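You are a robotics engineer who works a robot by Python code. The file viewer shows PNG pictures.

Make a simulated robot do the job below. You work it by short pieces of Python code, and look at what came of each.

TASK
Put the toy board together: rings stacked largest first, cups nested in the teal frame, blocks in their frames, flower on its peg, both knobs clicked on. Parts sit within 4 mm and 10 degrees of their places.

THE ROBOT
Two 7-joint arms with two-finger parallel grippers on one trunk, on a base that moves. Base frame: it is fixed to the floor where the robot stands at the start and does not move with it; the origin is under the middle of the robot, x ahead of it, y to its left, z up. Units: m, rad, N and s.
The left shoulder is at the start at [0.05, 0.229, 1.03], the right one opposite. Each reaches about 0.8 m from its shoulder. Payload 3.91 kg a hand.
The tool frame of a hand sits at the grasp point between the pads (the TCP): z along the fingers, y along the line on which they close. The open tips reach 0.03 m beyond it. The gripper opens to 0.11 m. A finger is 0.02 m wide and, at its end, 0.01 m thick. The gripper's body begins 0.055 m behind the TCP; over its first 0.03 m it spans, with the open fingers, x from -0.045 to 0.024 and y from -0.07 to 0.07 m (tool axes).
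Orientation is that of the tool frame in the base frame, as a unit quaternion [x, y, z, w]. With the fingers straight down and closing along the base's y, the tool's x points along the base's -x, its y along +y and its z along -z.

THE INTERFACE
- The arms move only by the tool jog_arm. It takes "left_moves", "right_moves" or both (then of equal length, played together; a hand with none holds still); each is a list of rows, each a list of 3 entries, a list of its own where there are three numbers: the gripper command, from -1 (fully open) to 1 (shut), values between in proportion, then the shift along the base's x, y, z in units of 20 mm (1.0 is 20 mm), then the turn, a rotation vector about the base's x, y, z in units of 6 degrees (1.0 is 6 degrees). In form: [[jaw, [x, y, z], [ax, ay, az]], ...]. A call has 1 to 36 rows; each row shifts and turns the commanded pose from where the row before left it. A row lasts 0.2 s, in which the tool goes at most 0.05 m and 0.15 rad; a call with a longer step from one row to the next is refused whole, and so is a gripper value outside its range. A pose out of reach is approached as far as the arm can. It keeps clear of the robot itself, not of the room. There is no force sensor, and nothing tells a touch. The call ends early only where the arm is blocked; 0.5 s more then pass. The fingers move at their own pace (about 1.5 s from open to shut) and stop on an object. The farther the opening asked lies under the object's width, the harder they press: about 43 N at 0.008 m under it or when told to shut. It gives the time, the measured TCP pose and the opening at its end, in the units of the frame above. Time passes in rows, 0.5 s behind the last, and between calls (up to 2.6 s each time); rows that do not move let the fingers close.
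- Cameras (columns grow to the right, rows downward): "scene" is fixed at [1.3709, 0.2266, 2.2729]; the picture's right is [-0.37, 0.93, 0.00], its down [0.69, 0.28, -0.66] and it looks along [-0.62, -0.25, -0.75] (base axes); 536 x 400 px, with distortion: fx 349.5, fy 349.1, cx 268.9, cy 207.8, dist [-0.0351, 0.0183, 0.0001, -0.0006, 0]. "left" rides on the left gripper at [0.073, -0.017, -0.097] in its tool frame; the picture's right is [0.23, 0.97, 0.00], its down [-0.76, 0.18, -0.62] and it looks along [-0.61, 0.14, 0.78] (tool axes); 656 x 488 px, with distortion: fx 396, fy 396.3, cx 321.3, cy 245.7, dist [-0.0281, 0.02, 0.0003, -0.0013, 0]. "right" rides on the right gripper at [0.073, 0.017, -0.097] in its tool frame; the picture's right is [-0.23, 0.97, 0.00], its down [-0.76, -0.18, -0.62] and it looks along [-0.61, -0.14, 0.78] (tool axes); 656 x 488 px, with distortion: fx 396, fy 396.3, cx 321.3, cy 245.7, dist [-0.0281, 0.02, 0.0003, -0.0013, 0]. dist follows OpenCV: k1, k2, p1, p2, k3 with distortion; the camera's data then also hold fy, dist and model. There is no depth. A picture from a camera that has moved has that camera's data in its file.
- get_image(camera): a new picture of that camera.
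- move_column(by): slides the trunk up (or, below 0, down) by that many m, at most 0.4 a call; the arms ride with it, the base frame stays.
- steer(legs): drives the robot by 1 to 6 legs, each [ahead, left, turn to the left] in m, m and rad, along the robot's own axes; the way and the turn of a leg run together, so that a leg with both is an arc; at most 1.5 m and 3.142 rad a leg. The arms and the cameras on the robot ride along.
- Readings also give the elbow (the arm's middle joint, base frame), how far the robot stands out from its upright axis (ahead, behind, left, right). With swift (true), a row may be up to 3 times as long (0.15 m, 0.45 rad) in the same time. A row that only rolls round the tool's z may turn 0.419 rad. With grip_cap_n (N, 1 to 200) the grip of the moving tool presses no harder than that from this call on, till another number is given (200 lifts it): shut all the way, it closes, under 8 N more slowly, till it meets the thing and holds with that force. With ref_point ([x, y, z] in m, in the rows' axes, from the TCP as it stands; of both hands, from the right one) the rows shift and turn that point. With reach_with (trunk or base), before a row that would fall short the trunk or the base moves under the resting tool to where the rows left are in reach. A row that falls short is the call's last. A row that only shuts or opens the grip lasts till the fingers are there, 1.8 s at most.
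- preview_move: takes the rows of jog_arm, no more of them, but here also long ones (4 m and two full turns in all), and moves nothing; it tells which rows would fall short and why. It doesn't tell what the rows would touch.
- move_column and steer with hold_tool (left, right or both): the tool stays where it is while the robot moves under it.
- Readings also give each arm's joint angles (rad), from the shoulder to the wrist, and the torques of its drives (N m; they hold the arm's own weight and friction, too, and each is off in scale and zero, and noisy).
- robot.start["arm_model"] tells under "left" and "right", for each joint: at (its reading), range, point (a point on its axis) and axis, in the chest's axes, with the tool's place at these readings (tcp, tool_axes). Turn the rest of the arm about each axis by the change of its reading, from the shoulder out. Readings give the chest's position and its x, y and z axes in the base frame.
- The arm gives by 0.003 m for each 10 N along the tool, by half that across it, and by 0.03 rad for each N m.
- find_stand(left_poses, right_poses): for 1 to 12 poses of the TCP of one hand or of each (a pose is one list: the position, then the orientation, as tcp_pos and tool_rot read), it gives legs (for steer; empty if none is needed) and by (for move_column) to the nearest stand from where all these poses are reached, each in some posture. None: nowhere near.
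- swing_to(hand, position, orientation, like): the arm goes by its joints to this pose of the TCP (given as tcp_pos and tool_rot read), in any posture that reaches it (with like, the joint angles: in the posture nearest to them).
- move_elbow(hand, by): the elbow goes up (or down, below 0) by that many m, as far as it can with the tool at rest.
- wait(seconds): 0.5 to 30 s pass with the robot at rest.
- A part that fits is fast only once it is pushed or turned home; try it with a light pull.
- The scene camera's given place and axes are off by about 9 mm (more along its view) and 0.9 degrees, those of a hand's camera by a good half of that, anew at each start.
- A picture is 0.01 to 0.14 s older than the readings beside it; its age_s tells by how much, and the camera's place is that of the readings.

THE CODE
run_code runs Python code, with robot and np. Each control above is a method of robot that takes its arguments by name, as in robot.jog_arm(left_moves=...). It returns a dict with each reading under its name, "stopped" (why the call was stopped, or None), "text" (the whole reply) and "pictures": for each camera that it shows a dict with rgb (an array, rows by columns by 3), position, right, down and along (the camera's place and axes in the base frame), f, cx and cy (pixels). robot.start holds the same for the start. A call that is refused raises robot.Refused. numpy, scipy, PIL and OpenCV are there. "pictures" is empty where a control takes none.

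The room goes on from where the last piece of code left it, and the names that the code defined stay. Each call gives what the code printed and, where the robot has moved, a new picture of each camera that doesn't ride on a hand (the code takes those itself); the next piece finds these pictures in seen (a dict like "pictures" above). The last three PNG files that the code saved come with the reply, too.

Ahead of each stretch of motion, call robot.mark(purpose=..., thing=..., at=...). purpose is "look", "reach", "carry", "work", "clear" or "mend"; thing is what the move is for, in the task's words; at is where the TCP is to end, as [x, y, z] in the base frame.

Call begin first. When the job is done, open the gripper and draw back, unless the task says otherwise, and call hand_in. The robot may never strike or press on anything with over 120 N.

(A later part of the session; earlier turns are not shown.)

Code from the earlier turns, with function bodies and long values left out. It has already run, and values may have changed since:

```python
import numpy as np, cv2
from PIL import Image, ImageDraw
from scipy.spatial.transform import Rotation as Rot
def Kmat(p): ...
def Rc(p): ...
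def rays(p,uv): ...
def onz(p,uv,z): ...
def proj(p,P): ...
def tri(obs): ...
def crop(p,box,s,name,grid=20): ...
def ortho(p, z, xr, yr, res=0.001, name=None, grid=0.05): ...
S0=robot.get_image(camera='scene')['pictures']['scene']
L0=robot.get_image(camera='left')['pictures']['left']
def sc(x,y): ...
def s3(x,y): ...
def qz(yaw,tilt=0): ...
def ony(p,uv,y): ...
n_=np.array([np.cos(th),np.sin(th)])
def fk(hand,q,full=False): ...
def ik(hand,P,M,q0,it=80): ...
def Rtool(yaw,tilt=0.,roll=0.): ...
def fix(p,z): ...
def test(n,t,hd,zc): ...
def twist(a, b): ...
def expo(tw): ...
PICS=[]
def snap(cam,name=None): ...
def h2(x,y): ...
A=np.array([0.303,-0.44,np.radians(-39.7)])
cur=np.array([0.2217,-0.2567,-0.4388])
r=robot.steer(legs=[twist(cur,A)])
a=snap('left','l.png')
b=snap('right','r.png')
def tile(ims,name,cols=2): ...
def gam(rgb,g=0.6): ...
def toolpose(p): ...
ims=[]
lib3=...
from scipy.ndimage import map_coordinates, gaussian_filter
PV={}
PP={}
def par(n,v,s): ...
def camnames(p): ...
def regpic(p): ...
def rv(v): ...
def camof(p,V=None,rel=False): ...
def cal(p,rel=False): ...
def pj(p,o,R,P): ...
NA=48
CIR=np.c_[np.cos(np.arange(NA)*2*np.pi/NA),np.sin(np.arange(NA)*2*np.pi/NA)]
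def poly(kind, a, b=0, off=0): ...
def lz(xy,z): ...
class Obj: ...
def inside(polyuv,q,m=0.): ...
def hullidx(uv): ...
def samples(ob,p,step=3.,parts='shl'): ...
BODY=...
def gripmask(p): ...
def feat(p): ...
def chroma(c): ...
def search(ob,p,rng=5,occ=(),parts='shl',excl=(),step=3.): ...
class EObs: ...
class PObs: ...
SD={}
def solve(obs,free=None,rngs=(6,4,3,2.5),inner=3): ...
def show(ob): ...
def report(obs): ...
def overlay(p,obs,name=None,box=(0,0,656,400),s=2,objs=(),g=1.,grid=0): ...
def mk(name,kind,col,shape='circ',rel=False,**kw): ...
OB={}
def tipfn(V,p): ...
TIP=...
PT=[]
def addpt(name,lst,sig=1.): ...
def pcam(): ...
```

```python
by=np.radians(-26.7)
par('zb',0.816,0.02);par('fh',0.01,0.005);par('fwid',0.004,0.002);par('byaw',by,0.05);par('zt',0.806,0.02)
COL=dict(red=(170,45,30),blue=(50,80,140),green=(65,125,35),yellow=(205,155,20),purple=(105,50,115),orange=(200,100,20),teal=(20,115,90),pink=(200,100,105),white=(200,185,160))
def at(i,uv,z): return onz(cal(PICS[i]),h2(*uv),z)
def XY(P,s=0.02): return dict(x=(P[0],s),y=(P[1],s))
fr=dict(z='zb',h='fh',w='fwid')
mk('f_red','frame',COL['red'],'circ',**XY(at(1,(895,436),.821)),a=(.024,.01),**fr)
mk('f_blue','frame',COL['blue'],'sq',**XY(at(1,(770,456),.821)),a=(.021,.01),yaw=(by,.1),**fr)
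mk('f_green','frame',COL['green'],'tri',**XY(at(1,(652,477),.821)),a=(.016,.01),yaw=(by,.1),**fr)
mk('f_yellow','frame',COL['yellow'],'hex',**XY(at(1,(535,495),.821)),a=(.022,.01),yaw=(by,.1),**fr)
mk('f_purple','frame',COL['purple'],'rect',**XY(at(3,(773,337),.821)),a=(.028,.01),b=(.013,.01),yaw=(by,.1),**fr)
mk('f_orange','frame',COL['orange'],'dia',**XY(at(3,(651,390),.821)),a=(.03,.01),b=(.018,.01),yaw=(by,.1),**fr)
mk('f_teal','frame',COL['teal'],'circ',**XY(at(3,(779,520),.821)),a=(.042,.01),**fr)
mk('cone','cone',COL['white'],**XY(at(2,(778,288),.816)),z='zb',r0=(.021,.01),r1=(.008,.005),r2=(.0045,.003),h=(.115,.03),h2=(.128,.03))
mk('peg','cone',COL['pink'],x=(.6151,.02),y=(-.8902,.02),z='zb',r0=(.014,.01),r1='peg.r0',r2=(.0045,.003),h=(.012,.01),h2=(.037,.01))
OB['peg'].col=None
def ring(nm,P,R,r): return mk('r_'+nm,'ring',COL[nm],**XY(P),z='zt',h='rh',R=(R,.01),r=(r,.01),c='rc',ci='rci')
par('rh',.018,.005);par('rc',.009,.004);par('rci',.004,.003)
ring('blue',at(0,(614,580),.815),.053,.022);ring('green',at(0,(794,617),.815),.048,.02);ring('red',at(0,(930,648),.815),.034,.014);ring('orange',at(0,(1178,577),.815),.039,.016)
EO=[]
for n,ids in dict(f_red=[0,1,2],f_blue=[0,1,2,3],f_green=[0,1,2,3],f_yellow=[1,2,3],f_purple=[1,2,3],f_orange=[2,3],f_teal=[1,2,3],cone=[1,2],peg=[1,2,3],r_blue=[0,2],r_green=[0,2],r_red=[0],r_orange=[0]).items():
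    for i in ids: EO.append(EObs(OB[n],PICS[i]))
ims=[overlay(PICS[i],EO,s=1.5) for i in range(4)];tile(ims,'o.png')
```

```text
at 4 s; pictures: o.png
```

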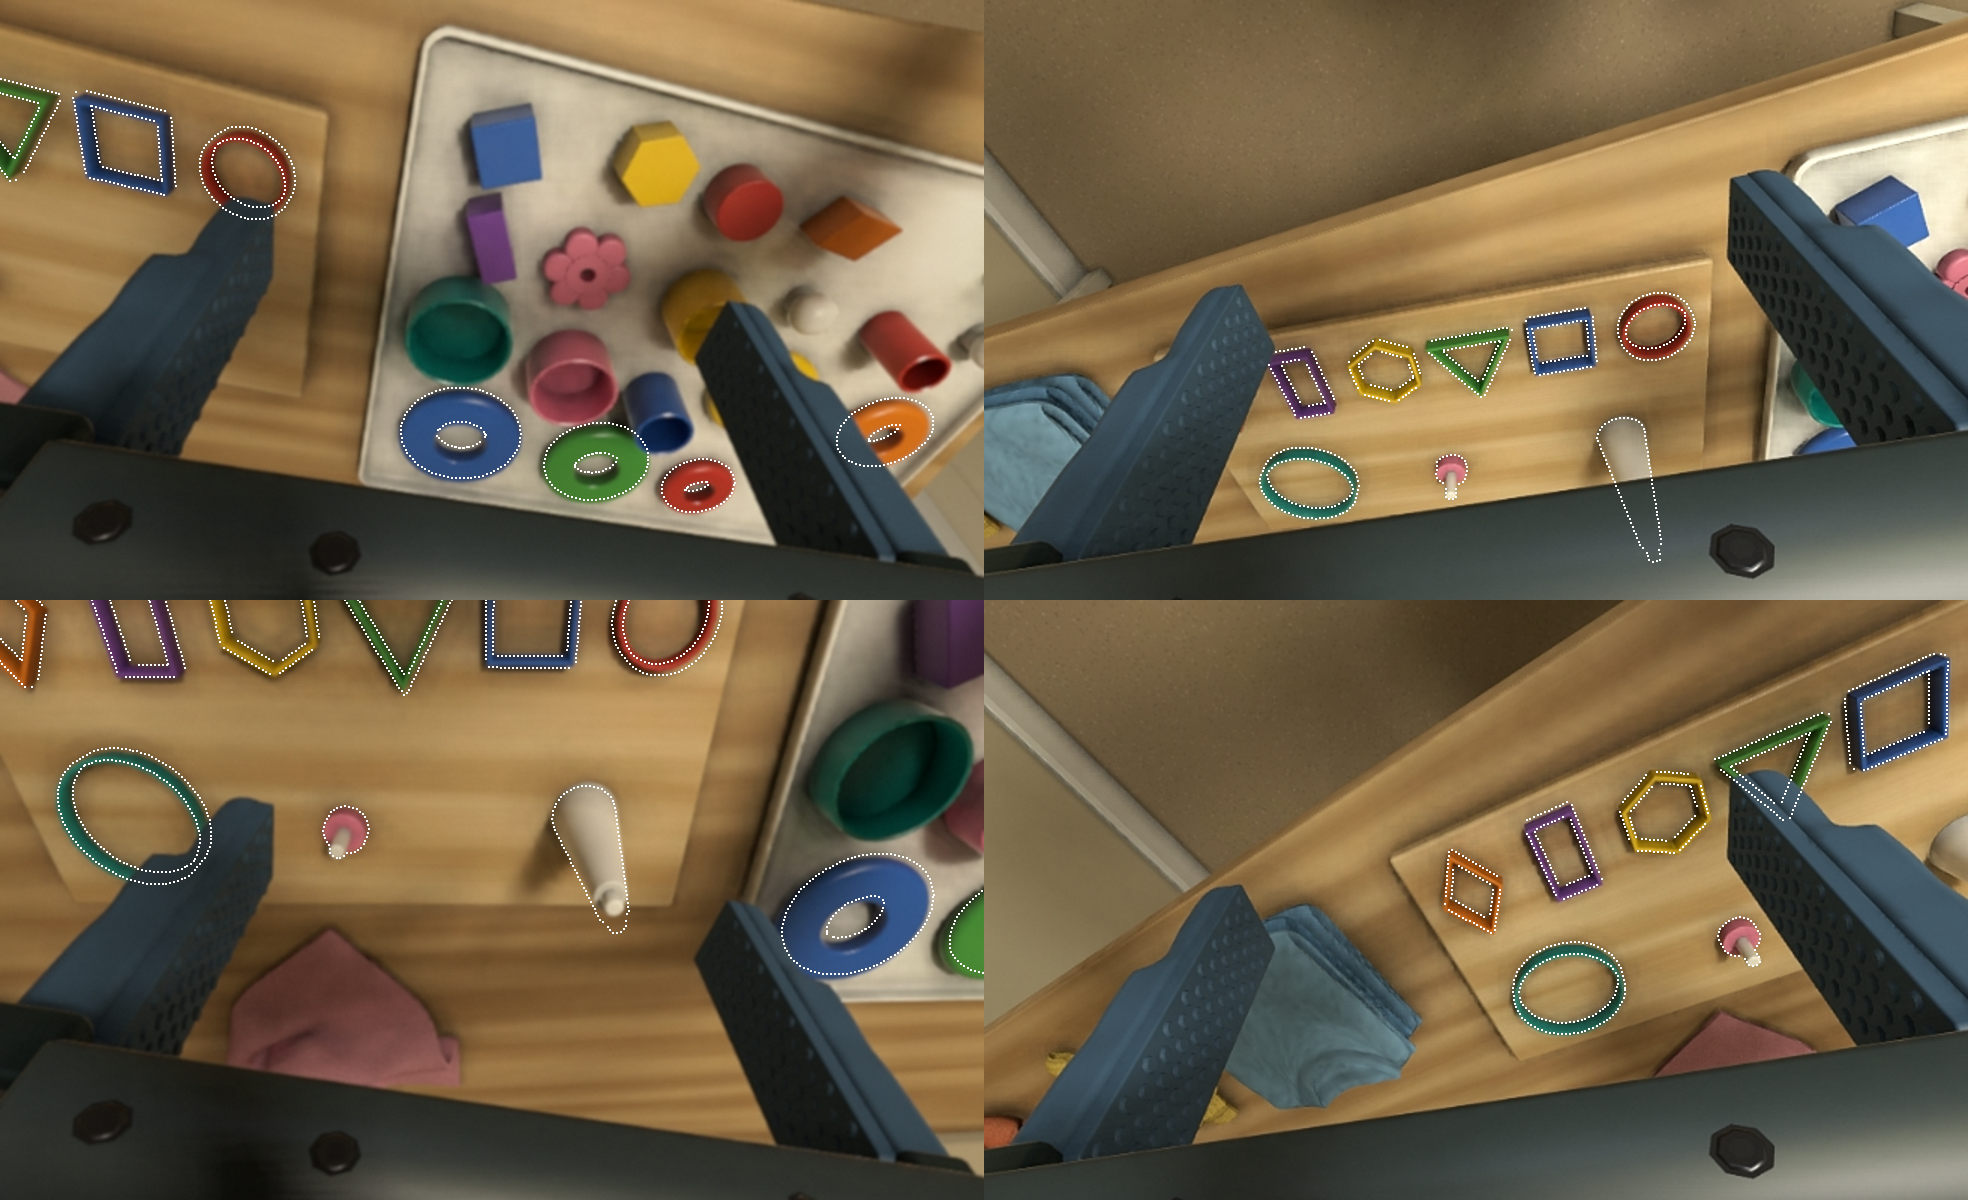

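```python
import time
PV['cone.h']=0.101;PV['cone.h2']=0.111;PV['cone.r2']=.005
OB['cone'].col=None
t0=time.time()
solve(TIP+EO,rngs=(4,3,2.5,2))
print(time.time()-t0);report(TIP+EO);pcam()
for o in OB.values():show(o)
ims=[overlay(PICS[i],EO,s=1.5) for i in range(4)];tile(ims,'o.png')
overlay(PICS[2],EO,'l.png',(340,50,656,270),5)
```

```text
8.688705205917358
pt@2 n8 0.11 | pt@3 n8 0.25 | f_red@0 n77 0.19 | f_red@1 n79 0.21 | f_red@2 n75 0.20 | f_blue@0 n122 0.33 | f_blue@1 n82 0.23 | f_blue@2 n79 0.28 | f_blue@3 n129 0.35 | f_green@0 n54 0.20 | f_green@1 n79 0.26 | f_green@2 n76 0.24 | f_green@3 n67 0.19 | f_yellow@1 n62 0.26 | f_yellow@2 n70 0.26 | f_yellow@3 n91 0.40 | f_purple@1 n66 0.23 | f_purple@2 n80 0.29 | f_purple@3 n92 0.21 | f_orange@2 n40 0.42 | f_orange@3 n78 0.29 | f_teal@1 n93 0.21 | f_teal@2 n110 0.32 | f_teal@3 n129 0.23 | cone@1 n30 0.11 | cone@2 n72 0.23 | peg@1 n22 0.21 | peg@2 n33 0.10 | peg@3 n32 0.16 | r_blue@0 n110 0.12 | r_blue@2 n108 0.13 | r_green@0 n89 0.28 | r_green@2 n26 0.26 | r_red@0 n58 0.25 | r_orange@0 n26 0.09
L [-4.8266 -1.2189  0.925  -3.9183 -2.2758  2.4193] [0.31   1.2008 1.4504 2.8917 1.765  1.436 ]
R [-1.8091  2.1166 10.0369  0.2313 -8.6799 -1.883 ] [0.3352 1.1685 1.4403 2.0418 2.0017 1.4199]
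ztip 0.02945968066468395 0.009543941021089113 {'sM_0': np.float64(0.0), 'sM_1': np.float64(1.5), 'sM_2': np.float64(-0.4), 'sA_0': 0.0, 'sA_1': 0.0, 'sA_2': 0.0}
f_red     x=588.9(1.1) y=-664.1(0.6) a=22.6(0.1) z=812.9(2.4) h=11.3(0.3) w=3.5(0.1)
f_blue    x=556.4(1.0) y=-728.5(0.6) a=20.9(0.1) yaw=-26.7(0.4) z=812.9(2.4) h=11.3(0.3) w=3.5(0.1)
f_green   x=523.8(0.9) y=-793.0(0.6) a=15.7(0.1) yaw=-27.1(0.3) z=812.9(2.4) h=11.3(0.3) w=3.5(0.1)
f_yellow  x=491.2(0.8) y=-857.6(0.8) a=22.9(0.1) yaw=-27.1(0.8) z=812.9(2.4) h=11.3(0.3) w=3.5(0.1)
f_purple  x=458.8(0.8) y=-921.9(0.9) a=27.6(0.2) b=13.7(0.1) yaw=-26.8(0.4) z=812.9(2.4) h=11.3(0.3) w=3.5(0.1)
f_orange  x=426.3(0.8) y=-986.1(1.2) a=31.1(0.4) b=20.0(0.3) yaw=-27.3(0.5) z=812.9(2.4) h=11.3(0.3) w=3.5(0.1)
f_teal    x=548.8(1.1) y=-1014.2(1.4) a=42.0(0.2) z=812.9(2.4) h=11.3(0.3) w=3.5(0.1)
cone      x=680.4(1.5) y=-744.0(0.6) z=812.9(2.4) r0=22.1(0.2) r1=9.0(0.5) r2=4.5(1.5) h=103.3(2.5) h2=115.5(2.9)
peg       x=616.0(1.2) y=-890.8(0.9) z=812.9(2.4) r0=13.5(0.2) r1=13.5(0.2) r2=4.5(0.3) h=12.9(0.7) h2=38.1(0.8)
r_blue    x=857.9(2.3) y=-590.0(1.1) z=799.4(2.7) h=17.6(1.7) R=55.9(0.4) r=22.6(0.7) c=8.8(2.0) ci=3.9(1.6)
r_green   x=921.7(2.7) y=-472.8(1.6) z=799.4(2.7) h=17.6(1.7) R=50.1(0.4) r=20.3(0.9) c=8.8(2.0) ci=3.9(1.6)
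r_red     x=972.8(3.0) y=-378.0(2.1) z=799.4(2.7) h=17.6(1.7) R=35.7(0.4) r=14.3(1.1) c=8.8(2.0) ci=3.9(1.6)
r_orange  x=934.9(2.9) y=-216.6(3.0) z=799.4(2.7) h=17.6(1.7) R=41.8(1.2) r=18.4(1.5) c=8.8(2.0) ci=3.9(1.6)
at 4 s; pictures: o.png, l.png
```

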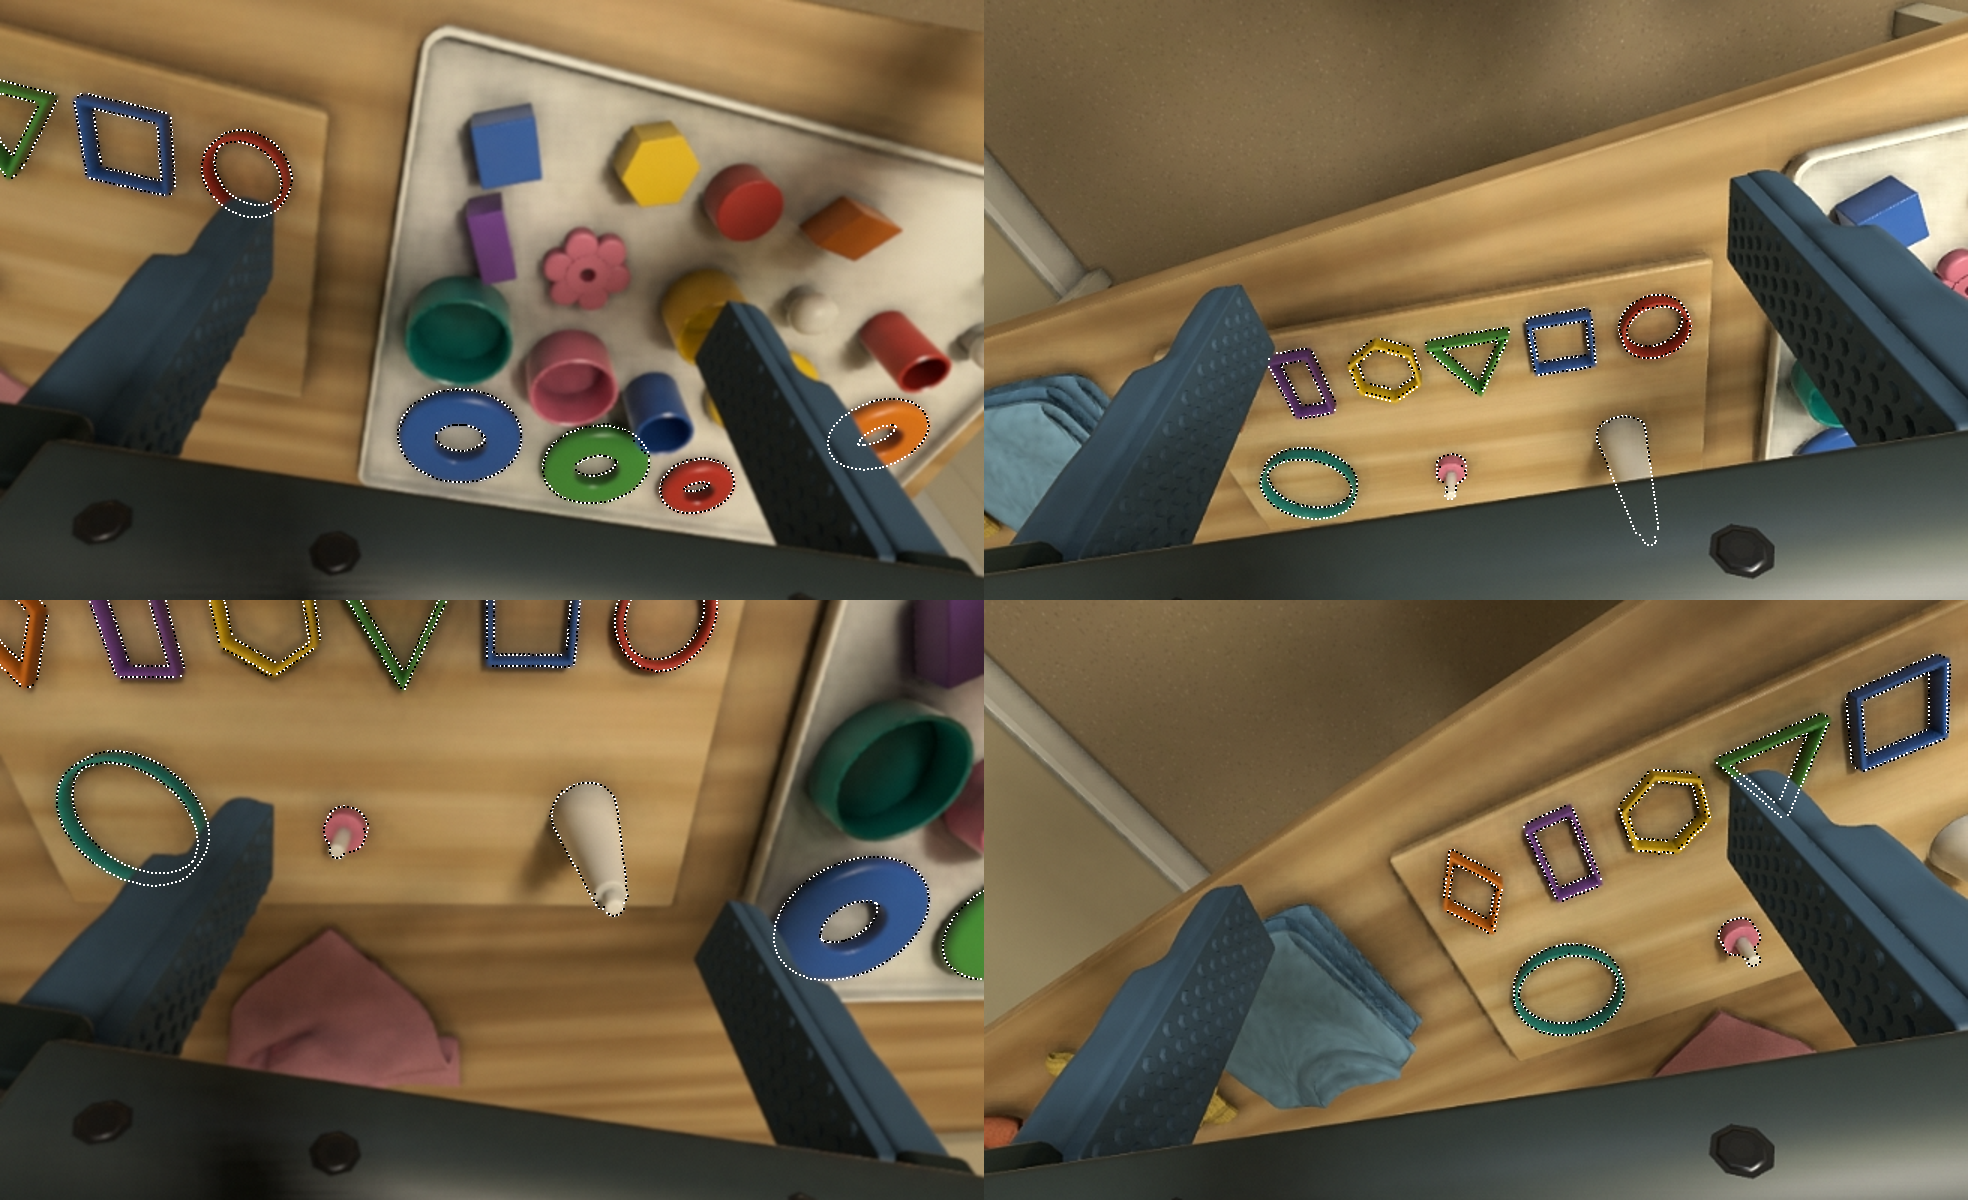

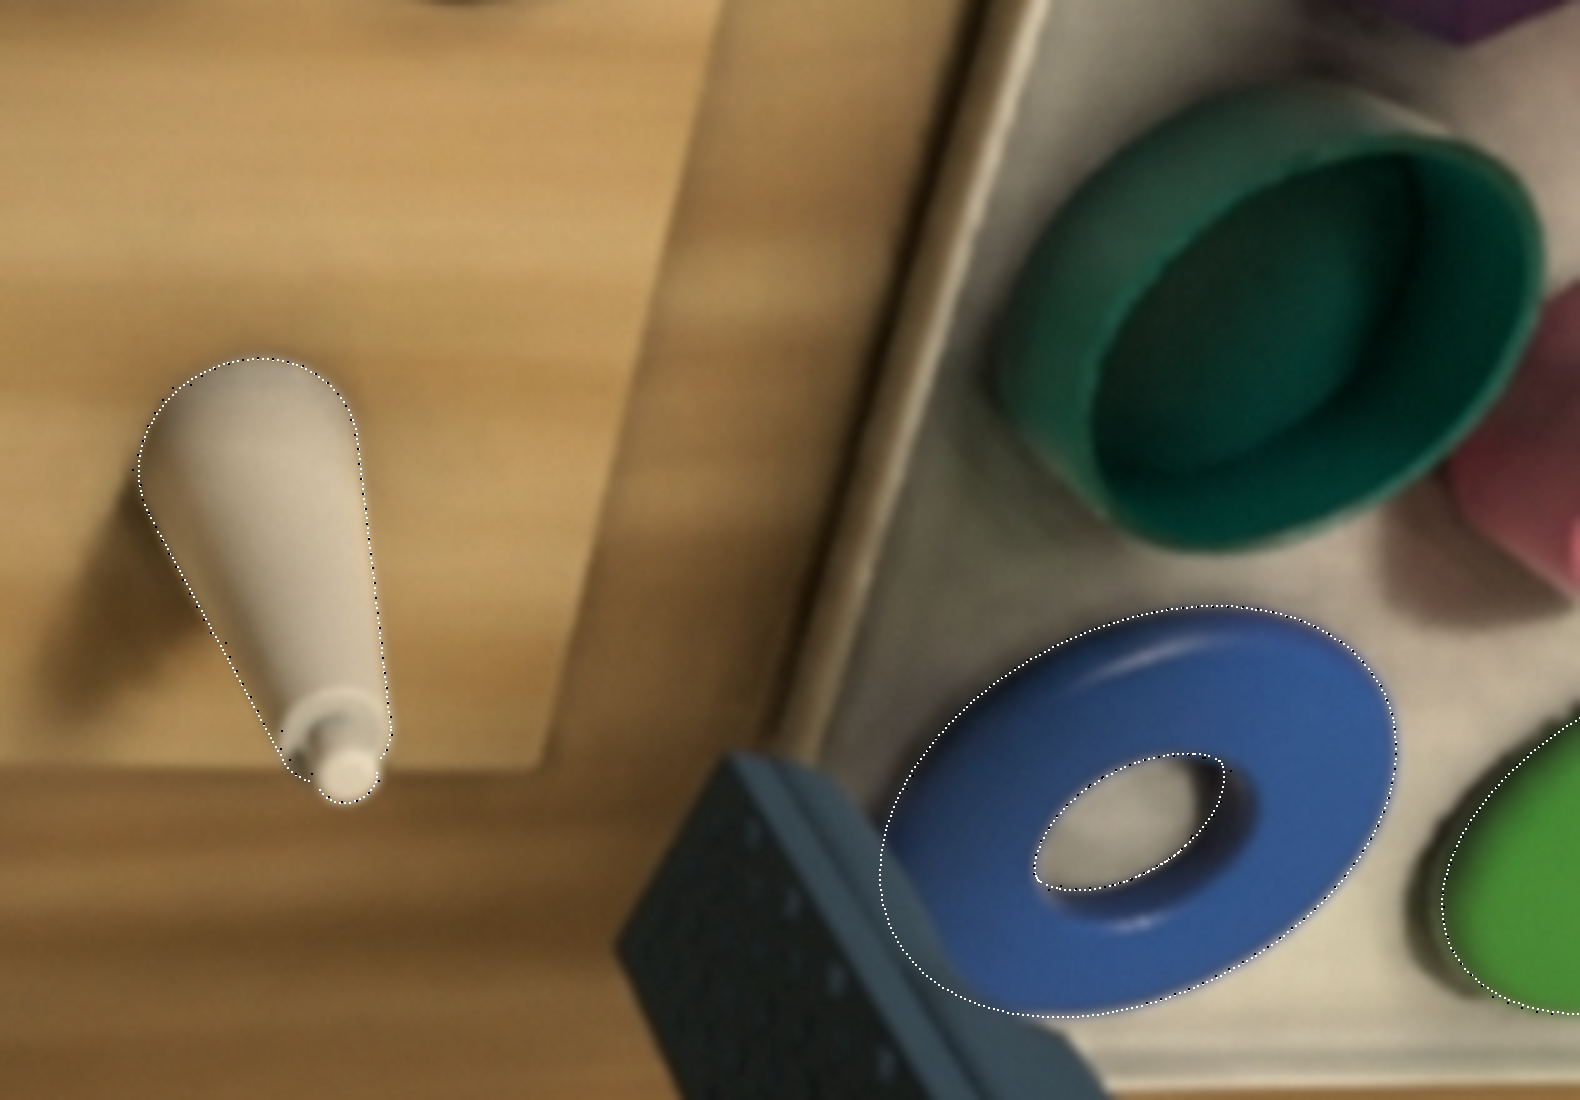

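```python
def cup(nm,uvtop,h,a): return mk('c_'+nm,'cup',COL[nm],**XY(at(0,uvtop,.80+h)),z='zt',h=(h,.02),a=(a,.01))
cup('teal',(612,455),.036,.04);cup('pink',(764,519),.046,.032);cup('blue',(887,573),.066,.021);cup('red',(1232,497),.076,.015);cup('yellow',(965,450),.056,.027)
par('bh',.03,.01)
def blk(nm,sh,uv,**k): return mk('b_'+nm,'block',COL[nm],sh,**XY(at(0,uv,.83)),z='zt',h='bh',**k)
blk('blue','sq',(677,203),a=(.019,.005),yaw=(0,.2));blk('yellow','hex',(882,228),a=(.021,.005),yaw=(np.radians(30),.2));blk('red','circ',(999,281),a=(.021,.005))
blk('purple','rect',(656,328),a=(.026,.005),b=(.012,.005),yaw=(0,.2));blk('orange','dia',(1152,313),a=(.028,.005),b=(.018,.005),yaw=(np.radians(75),.3))
new=[EObs(OB[n],PICS[0]) for n in 'c_teal c_pink c_blue c_red c_yellow b_blue b_yellow b_red b_purple b_orange'.split()]+[EObs(OB['c_teal'],PICS[2])]
solve(new,free=lambda n:n[:2] in('c_','b_') or n=='bh',rngs=(10,7,4,3,2))
for o in new: show(o.ob)
report(new)
overlay(PICS[0],new,'l.png',(230,0,656,370),3.5)
# gripper body edge in the tool frame
p=PICS[2];q=cal(p,True);T,M=p['tp']
for uv in [(100,302),(300,331),(450,354)]:
    d=M.T@rays(q,uv)[0];o=M.T@(q['position']-T)
    print('cam',o,'edge at z=-.055',o+d*(-.055-o[2])/d[2])
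# tray rim
for nm,uvs in dict(right=[(568,70),(520,380),(483,635)],back=[(483,640),(760,683),(1020,718)]).items():
    print(nm,[at(0,uv,.812) for uv in uvs])
print([at(2,uv,.812) for uv in [(1125,0),(1005,390),(1130,533),(1311,530)]])
```

```text
c_teal    x=735.7(0.3) y=-561.0(0.2) z=799.4(2.7) h=34.9(0.6) a=37.9(0.2)
c_pink    x=797.3(0.6) y=-483.2(0.3) z=799.4(2.7) h=43.1(1.2) a=33.1(0.4)
c_blue    x=847.5(0.6) y=-417.3(0.2) z=799.4(2.7) h=49.5(0.9) a=23.7(0.3)
c_red     x=797.5(12.4) y=-244.8(9.6) z=799.4(2.7) h=76.8(12.4) a=15.9(0.7)
c_yellow  x=758.6(0.5) y=-376.2(0.3) z=799.4(2.7) h=52.1(3.6) a=27.9(0.3)
b_blue    x=607.2(0.2) y=-499.6(0.2) z=799.4(2.7) h=31.0(0.7) a=18.9(0.1) yaw=-2.0(0.6)
b_yellow  x=637.5(0.2) y=-409.4(0.2) z=799.4(2.7) h=31.0(0.7) a=20.9(0.2) yaw=26.4(1.2)
b_red     x=675.5(0.3) y=-353.6(0.2) z=799.4(2.7) h=31.0(0.7) a=20.5(0.2)
b_purple  x=667.2(0.4) y=-521.7(0.2) z=799.4(2.7) h=31.0(0.7) a=25.6(0.4) b=11.1(0.2) yaw=0.1(0.7)
b_orange  x=710.1(0.3) y=-281.8(0.3) z=799.4(2.7) h=31.0(0.7) a=26.2(0.5) b=17.3(0.5) yaw=88.0(1.0)
c_teal    x=735.7(0.3) y=-561.0(0.2) z=799.4(2.7) h=34.9(0.6) a=37.9(0.2)
c_teal@0 n71 0.46 | c_pink@0 n64 0.29 | c_blue@0 n53 0.21 | c_red@0 n47 0.31 | c_yellow@0 n39 0.20 | b_blue@0 n55 0.08 | b_yellow@0 n47 0.11 | b_red@0 n54 0.10 | b_purple@0 n43 0.12 | b_orange@0 n43 0.19 | c_teal@2 n93 0.24
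cam [ 0.0723 -0.0218 -0.0955] edge at z=-.055 [ 0.0226 -0.0443 -0.055 ]
cam [ 0.0723 -0.0218 -0.0955] edge at z=-.055 [ 0.0228 -0.0139 -0.055 ]
cam [ 0.0723 -0.0218 -0.0955] edge at z=-.055 [ 0.0224  0.012  -0.055 ]
right [array([ 0.5463, -0.5349,  0.812 ]), array([ 0.6893, -0.6019,  0.812 ]), array([ 0.8853, -0.6922,  0.812 ])]
back [array([ 0.8905, -0.694 ,  0.812 ]), array([ 0.9816, -0.5046,  0.812 ]), array([ 1.0711, -0.3057,  0.812 ])]
[array([ 0.6266, -0.5729,  0.812 ]), array([ 0.7945, -0.6526,  0.812 ]), array([ 0.9395, -0.6   ,  0.812 ]), array([ 0.989 , -0.4948,  0.812 ])]
at 4 s; pictures: l.png
```

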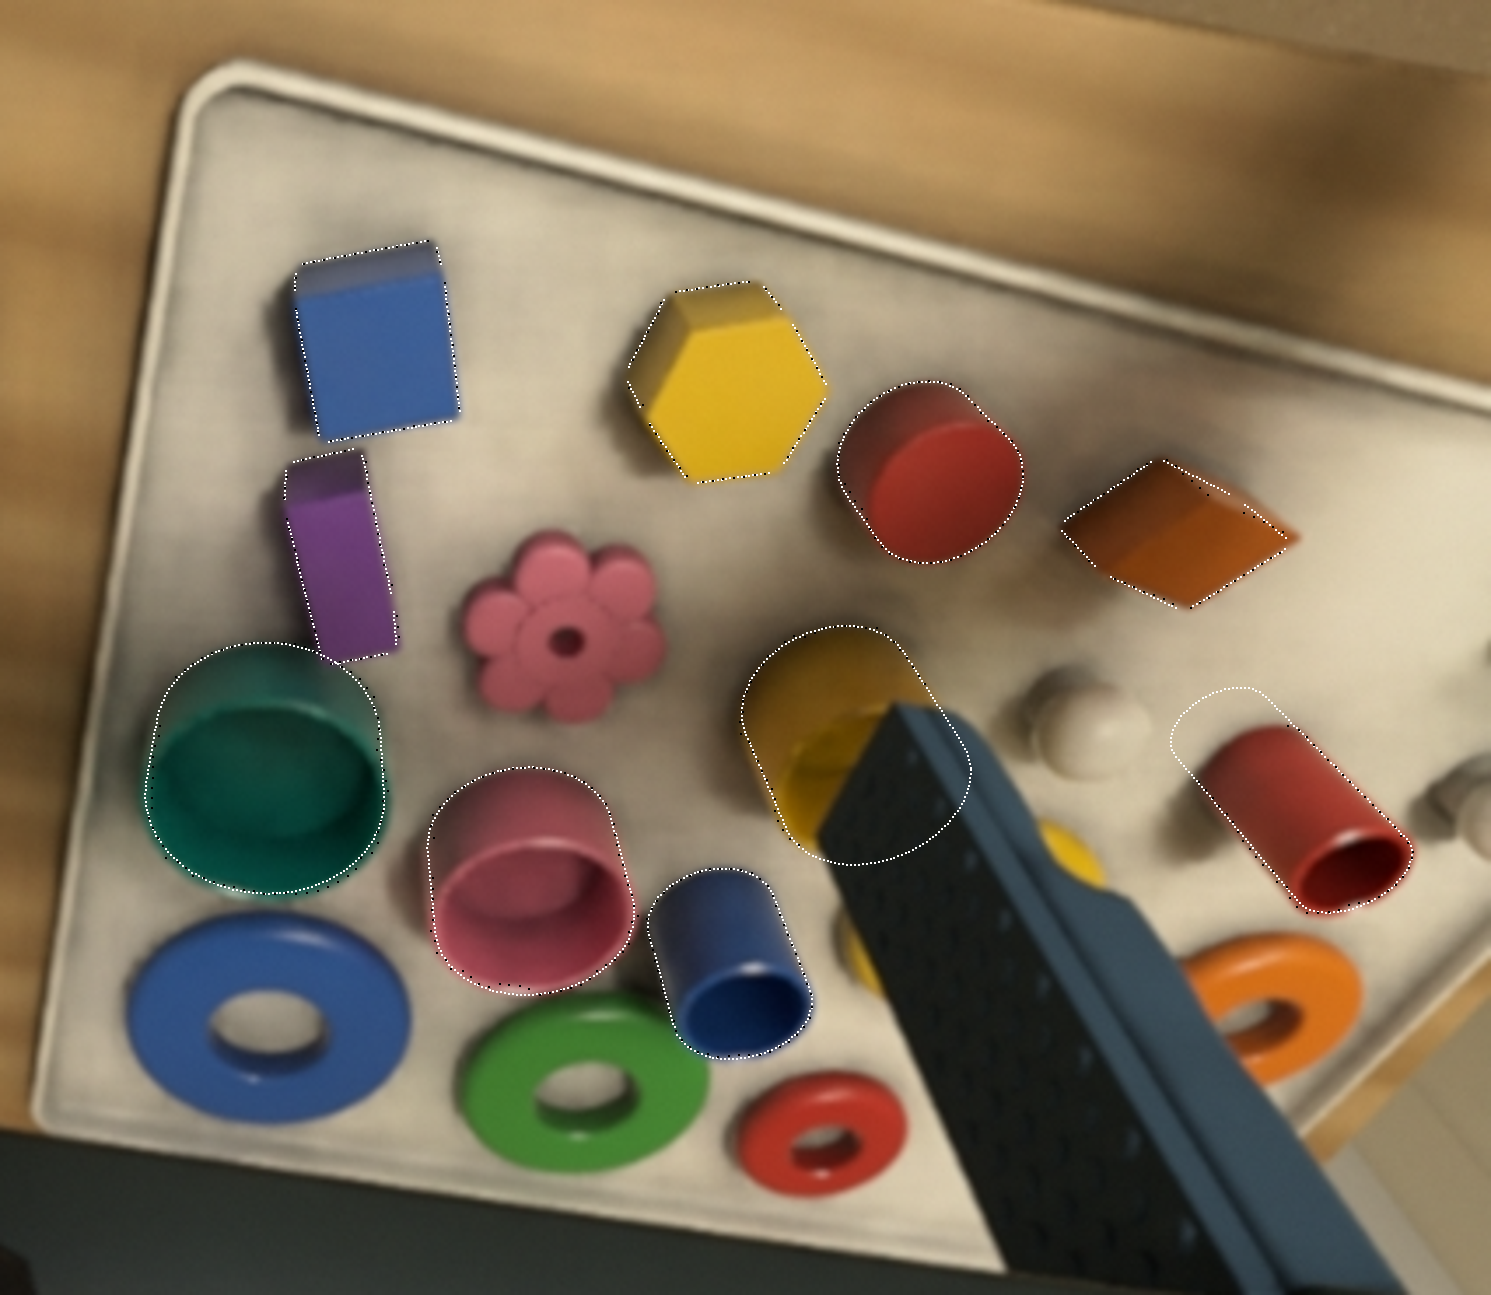

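```python
p=PICS[2];q=cal(p,True);T,M=p['tp']
for uv in [(364,272),(325,264),(300,272),(255,333),(205,341),(150,405),(30,536),(1015,410),(1050,460),(1080,508),(1105,514),(1180,620),(1262,738)]:
    d=M.T@rays(q,h2(*uv))[0];o=M.T@(q['position']-T); print(uv,(o+d*(.0095-o[0])/d[0])*1000)
PV['c_red.h']=.056;PV['c_red.a']=.018;X=at(0,(1232,497),.856);PV['c_red.x'],PV['c_red.y']=X[:2]
o=[e for e in new if e.ob.name=='c_red'];solve(o,free=lambda n:n[:5]=='c_red',rngs=(8,5,3,2));show(OB['c_red'])
EO+=new
# tray rim lines (top of rim)
RIM=[(np.array([0.5463,-0.5349]),np.array([0.8853,-0.6922])),(np.array([0.8905,-0.694]),np.array([1.0711,-0.3057]))]
def obstacles(skip=()):
    pts=[]
    for n,ob in OB.items():
        if n in skip or ob.rel or n in GONE: continue
        L=ob.geo()[0]
        for l in (L if ob.kind!='ring' else L[6:7]):
            l2=np.vstack([l+(np.roll(l,-1,0)-l)*t for t in np.arange(0,1,.1)]) if len(l)<10 else l
            pts+=[(n,l2)]
    for a_,b_ in RIM: pts.append(('rim',lz(a_+(b_-a_)*np.linspace(0,1,200)[:,None],.812)))
    return pts
GONE=set()
def clearance(P,M,opening,skip=()):
    # smallest distance of fingers/body boxes to obstacle outlines
    w=opening/2;boxes=[]
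    for s in(-1,1):
        boxes+=[((-.01,min(s*w,s*(w+.011)),0.0),(.01,max(s*w,s*(w+.011)),.03)),((-.01,min(s*w,s*(w+.017)),-.055),(.01,max(s*w,s*(w+.017)),.008))]
    boxes+=[((-.045,-.07,-.085),(.024,.07,-.055)),((.05,-.045,-.13),(.095,.01,-.08))]
    best=(9,None)
    for n,l in obstacles(skip):
        c=(l-P)@M
        for lo,hi in boxes:
            d=np.linalg.norm(np.maximum(np.maximum(np.array(lo)-c,c-np.array(hi)),0),axis=1).min()
            if d<best[0]:best=(round(d*1000,1)/1000,n)
    return best
def C(n,dz=0): v=OB[n].vals();return np.array([v['x'],v['y'],v['z']+dz])
for yaw in list(range(-20,60,5))+list(range(170,240,5)):
    M=Rtool(np.radians(yaw),np.radians(-10));c=C('r_blue',.0088)
    P=c-M@np.array([.024,0,.03-.001])
    print(yaw,clearance(P,M,.11,['r_blue']),end='; ')
```

```text
(364, 272) [  9.5    -54.9978  29.5468]
(325, 264) [  9.5    -61.3164  29.5488]
(300, 272) [  9.5    -63.8405  25.037 ]
(255, 333) [  9.5    -63.2111   4.5078]
(205, 341) [  9.5    -68.112    0.1379]
(150, 405) [  9.5    -67.8444 -15.7313]
(30, 536) [  9.5    -68.0292 -39.1175]
(1015, 410) [ 9.5    64.0352 28.8021]
(1050, 460) [ 9.5    64.3969 13.2146]
(1080, 508) [ 9.5    63.9631  0.2726]
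(1105, 514) [ 9.5    68.3119 -0.057 ]
(1180, 620) [  9.5     68.5196 -22.4844]
(1262, 738) [  9.5     68.4008 -41.1635]
c_red     x=816.2(0.5) y=-230.3(0.4) z=799.4(2.7) h=58.1(0.8) a=16.8(0.2)
-20 (np.float64(0.016), 'r_green'); -15 (np.float64(0.013699999999999999), 'r_green'); -10 (np.float64(0.0112), 'r_green'); -5 (np.float64(0.0094), 'r_green'); 0 (np.float64(0.0089), 'r_green'); 5 (np.float64(0.0099), 'rim'); 10 (np.float64(0.0067), 'rim'); 15 (np.float64(0.0040999999999999995), 'rim'); 20 (np.float64(0.002), 'rim'); 25 (np.float64(0.0005), 'rim'); 30 (np.float64(0.0), 'rim'); 35 (np.float64(0.0), 'rim'); 40 (np.float64(0.0), 'rim'); 45 (np.float64(0.0), 'rim'); 50 (np.float64(0.0007), 'rim'); 55 (np.float64(0.0023), 'rim'); 170 (np.float64(0.0083), 'rim'); 175 (np.float64(0.0070999999999999995), 'rim'); 180 (np.float64(0.0065), 'rim'); 185 (np.float64(0.0064), 'rim'); 190 (np.float64(0.006900000000000001), 'rim'); 195 (np.float64(0.0079), 'rim'); 200 (np.float64(0.0095), 'rim'); 205 (np.float64(0.0116), 'rim'); 210 (np.float64(0.014199999999999999), 'rim'); 215 (np.float64(0.0114), 'c_teal'); 220 (np.float64(0.008), 'c_teal'); 225 (np.float64(0.006), 'c_teal'); 230 (np.float64(0.005900000000000001), 'c_teal'); 235 (np.float64(0.0077), 'c_teal');
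at 4 s; pictures: none, as the robot has not moved
```

```python
lib4=r'''
from scipy.spatial.transform import Slerp
ST={}
def jaw(opening): return float(np.clip(1-2*opening/0.11,-1,1))
def mkpath(P0,M0,wps,v=0.04,w=0.13,acc=0.012,vend=0.006,slow=None,blend=0.04):
    # wps: list of (P,M); rounded corners; returns poses per row. slow=(dist,step) for the last stretch
    Ps=[np.array(P0,float)]+[np.array(p,float) for p,_ in wps];Ms=[M0]
    for _,m in wps: Ms.append(Ms[-1] if m is None else m)
    pts=[];us=[]
    n=len(Ps)-1;ln=[np.linalg.norm(Ps[i+1]-Ps[i]) for i in range(n)]
    bl=blend if hasattr(blend,'__len__') else [blend]*n
    fa=[0]*n;fb=[1]*n
    for i in range(1,n):
        fb[i-1]=1-min(.5,bl[i-1]/max(ln[i-1],1e-6));fa[i]=min(.5,bl[i-1]/max(ln[i],1e-6))
        if i==1: fb[0]=1-min(.9,bl[0]/max(ln[0],1e-6))
        if i==n-1: fa[i]=min(.9,bl[i-1]/max(ln[i],1e-6))
    for i in range(n):
        for t in np.linspace(fa[i],fb[i],60): pts.append(Ps[i]+(Ps[i+1]-Ps[i])*t);us.append(i+t)
        if i<n-1:
            A_=Ps[i]+(Ps[i+1]-Ps[i])*fb[i];B_=Ps[i+1]+(Ps[i+2]-Ps[i+1])*fa[i+1]
            for t in np.linspace(0,1,40)[1:-1]:
                pts.append((1-t)**2*A_+2*t*(1-t)*Ps[i+1]+t*t*B_);us.append((1-t)**2*(i+fb[i])+2*t*(1-t)*(i+1)+t*t*(i+1+fa[i+1]))
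    pts=np.array(pts);us=np.clip(np.array(us),0,n);sl=Slerp(np.arange(n+1),Rot.from_matrix(np.array(Ms)));Rs=sl(us)
    dl=np.linalg.norm(np.diff(pts,axis=0),axis=1);da=(Rs[1:]*Rs[:-1].inv()).magnitude()
    ds=np.maximum(dl,da*v/w)+1e-9;s=np.r_[0,np.cumsum(ds)];sm=(s[1:]+s[:-1])/2
    vel=np.minimum(v,np.minimum(np.sqrt(0.004**2+2*acc*sm),np.sqrt(vend**2+2*acc*(s[-1]-sm))))
    if slow: vel=np.minimum(vel,np.sqrt(slow[1]**2+2*acc*np.maximum(0,s[-1]-sm-slow[0])))
    t=np.r_[0,np.cumsum(ds/vel)];N=max(1,int(np.ceil(t[-1])));tk=np.arange(1,N+1)*t[-1]/N
    return [(np.array([np.interp(x,t,pts[:,k]) for k in range(3)]),sl(min(n,np.interp(x,t,us))).as_matrix()) for x in tk]
def torows(P0,M0,poses,j):
    rows=[];js=j if hasattr(j,'__len__') else [j]*len(poses)
    for (P,M),jj in zip(poses,js):
        rows.append([float(jj),((P-P0)/0.02).tolist(),(Rot.from_matrix(M@M0.T).as_rotvec()/np.radians(6)).tolist()]);P0,M0=P,M
    return rows
def upd(r):
    ST['r']=r;ST['mP']=np.array(r['left_tcp_pos']);ST['mM']=Rot.from_quat(r['left_tool_rot']).as_matrix();ST['open']=r['left_opening']
def brief(r):
    e=(ST['mP']-ST['P'])*1000;a=np.degrees(Rot.from_matrix(ST['mM']@ST['M'].T).as_rotvec())
    print('t',r['time'],'stopped',r['stopped'],'tcp',ST['mP'],'err mm',e.round(1),'deg',a.round(2),'open',r['left_opening'],'q',r['left_joint angles'],'tq',r['left_joint torques'],'elbow',r['left_elbow'],'chest',r['chest position'])
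    if r['stopped']: print(r['text'])
def play(poses,j=None,pre=(),post=(),**kw):
    j=ST['j'] if j is None else j
    z=lambda x:[float(x),[0,0,0],[0,0,0]]
    rows=[z(x) for x in pre]+torows(ST['P'],ST['M'],poses,j)+[z(x) for x in post]
    assert len(rows)<=36,len(rows)
    r=robot.jog_arm(left_moves=rows,**kw);upd(r);ST['j']=rows[-1][0]
    if poses: ST['P'],ST['M']=poses[-1]
    brief(r)
    if r['stopped']:
        ST['P'],ST['M']=ST['mP'],ST['mM'];raise RuntimeError('stopped')
    return r
def go(wps,j=None,pre=(),post=(),cap=None,**kw):
    return play(mkpath(ST['P'],ST['M'],wps,**kw),j,pre,post,**({'grip_cap_n':cap} if cap else {}))
def prev(wps):
    r=robot.preview_move(left_moves=torows(ST['P'],ST['M'],[(np.array(p),m) for p,m in wps],ST['j']));print(r['text'])
def look(cam='left'):
    r=robot.get_image(camera=cam);p=dict(r['pictures'][cam]);p['cam']=cam
    PICS.append(p);p['id']=len(PICS)-1;p['stand']=ST['stand'];p['open']=ST['open'] if cam=='left' else 0.11;p['cmd']=(ST['P'],ST['M']);p['meas']=(ST['mP'],ST['mM']);regpic(p)
    print('pic',p['id'],'tcp',p['tp'][0]);return p
D=np.radians
def Rt(yaw,tilt=0,roll=0): return Rtool(D(yaw),D(tilt),D(roll))
'''
open('lib4.py','w').write(lib4); exec(lib4)
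upd(r if 'left_tcp_pos' in r else None);ST.update(P=ST['mP'],M=Rt(np.degrees(-0.689)),j=-1.,stand='A')
print(ST['P'],np.degrees(Rot.from_matrix(ST['mM']@ST['M'].T).as_rotvec()))
for yaw in range(-50,-10,5):
    M=Rt(yaw,-10);P=C('r_blue',.0088)-M@np.array([.024,0,.029])
    print(yaw,clearance(P,M,.11,['r_blue']),end='; ')
M=Rt(-25,-10);P=C('r_blue',.0088)-M@np.array([.024,0,.029]);Pc=C('cone',.0088)-M@np.array([.024,0,.029]);up=np.array([0,0,1.])
print(P,Pc)
prev([(P+up*.12,M),(P,M),(P+up*.14,M),(Pc+up*.14,M),(Pc,M),(Pc+up*.14,M)])
```

```text
[ 0.5682 -0.7588  1.0926] [-0.1466 -0.0692 -0.039 ]
-50 (np.float64(0.0064), 'rim'); -45 (np.float64(0.0070999999999999995), 'rim'); -40 (np.float64(0.008199999999999999), 'rim'); -35 (np.float64(0.01), 'rim'); -30 (np.float64(0.0123), 'rim'); -25 (np.float64(0.014199999999999999), 'rim'); -20 (np.float64(0.016), 'r_green'); -15 (np.float64(0.013699999999999999), 'r_green'); [ 0.8839 -0.6022  0.8326] [ 0.7064 -0.7562  0.846 ]
every row is in reach
at 4 s; pictures: scene
```

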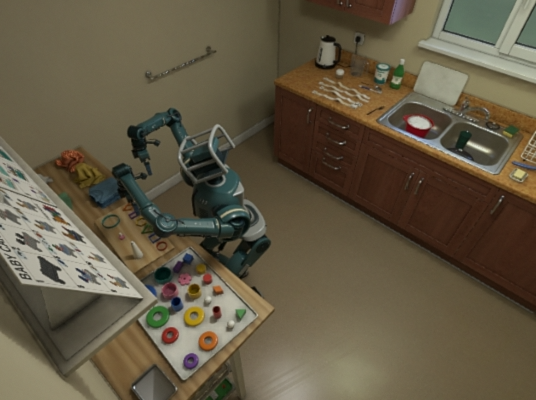

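```python
crop(gam(L0['rgb'],.8),(240,220,656,400),3.5,'l.png')
crop(gam(S0['rgb'],.7),(0,130,200,400),5,'s.png')
for uv in [(1240,711),(1311,707)]:
    X=at(2,uv,.795);print('table back',X,X[:2]@n_)
for uv in [(322,287),(400,322),(445,343)]:
    for z in (0,0.08):
        X=onz(L0,uv,z);print('wall?',z,X,X[:2]@n_)
```

```text
table back [ 1.2124 -0.5304  0.795 ] 1.3202165708667772
table back [ 1.2325 -0.4776  0.795 ] 1.3213680294278136
wall? 0 [1.4804 0.1744 0.    ] 1.3349564995306655
wall? 0.08 [1.4035 0.1564 0.08  ] 1.2686492911780374
wall? 0 [1.6165 0.5716 0.    ] 1.329221734015645
wall? 0.08 [1.5305 0.5269 0.08  ] 1.2633001857514514
wall? 0 [ 1.7124  0.8369 -0.    ] 1.3300930234034214
wall? 0.08 [1.62   0.7744 0.08  ] 1.264112881367353
at 4 s; pictures: l.png, s.png
```

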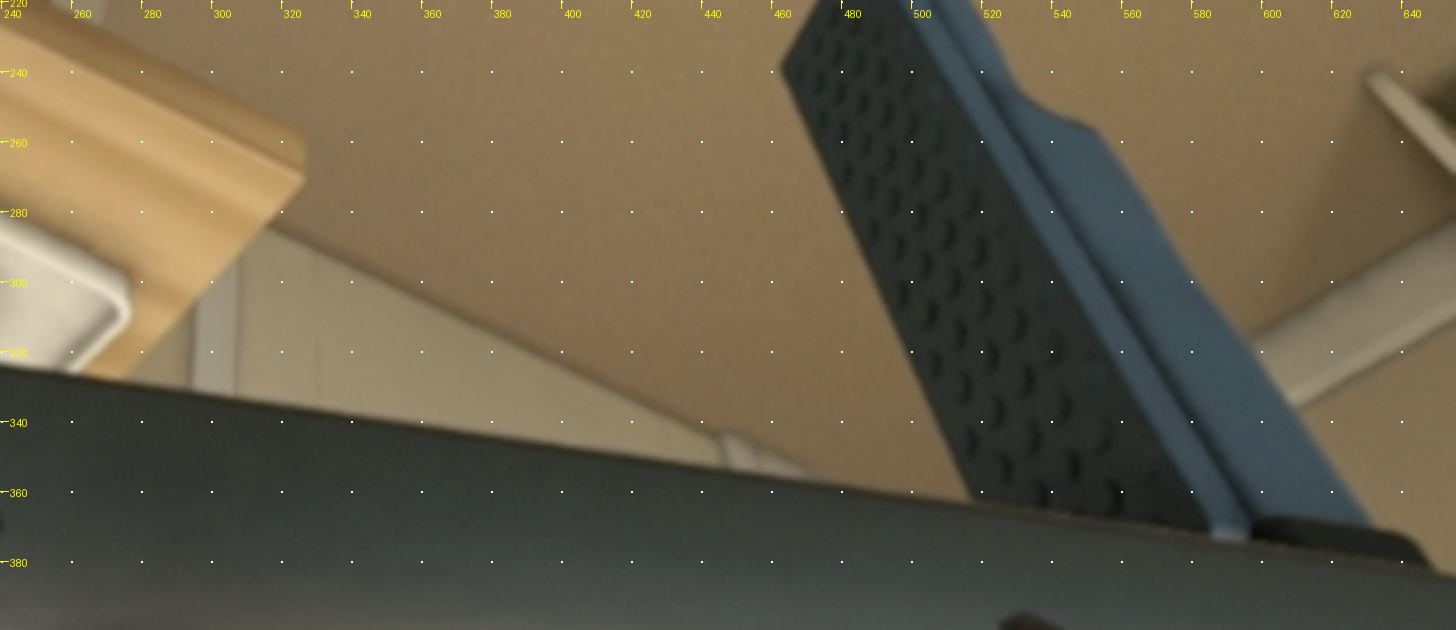

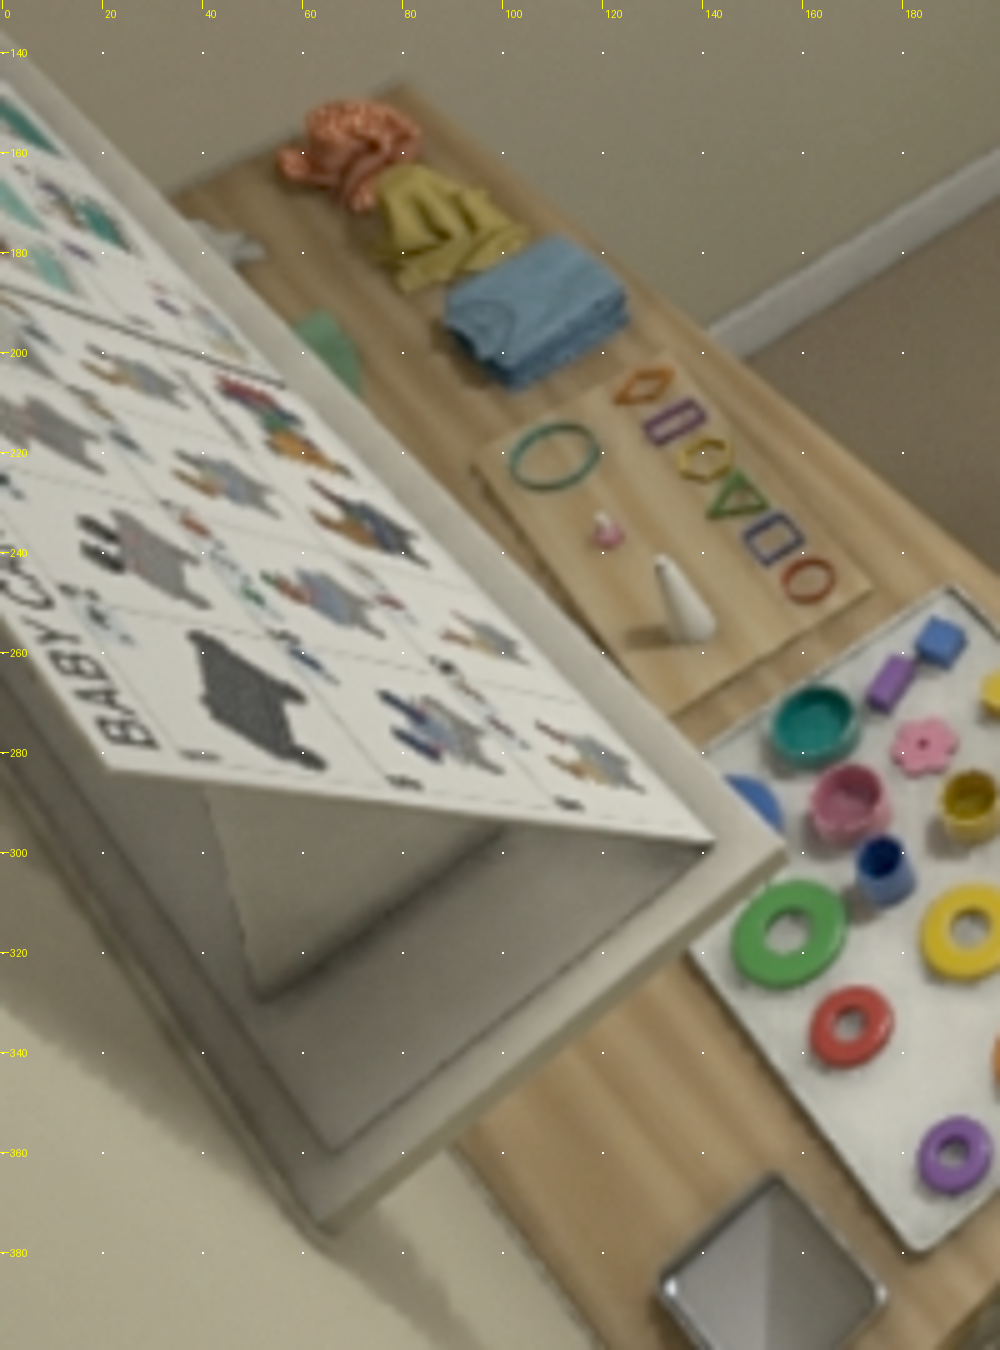

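```python
M=Rt(-22,-10);P=C('r_blue',.0088)-M@np.array([.024,0,.029])
robot.mark(purpose='reach',thing='largest ring (blue)',at=P.tolist())
go([(P+up*.15+[-.03,-.01,0],M),(P+up*.09,M)],blend=0.06)
p=look()
new=[EObs(OB['r_blue'],p)]
overlay(p,new,'l.png',objs=[OB[n] for n in('r_green','c_teal','c_pink')],box=(0,0,656,488))
```

```text
t 7.5 stopped None tcp [ 0.8847 -0.5986  0.9236] err mm [0.2 2.2 1. ] deg [0.07 0.15 0.01] open 0.1101 q [1.798, 0.593, -1.719, 1.108, -1.264, 1.756, -2.313] tq [15.81, -0.64, 4.22, -2.42, -0.24, -0.17, -0.07] elbow [0.7865, -0.3395, 1.0872] chest [0.301, -0.4406, 1.0295]
pic 4 tcp [ 0.886  -0.5975  0.9223]
at 7 s; pictures: scene, l.png
```

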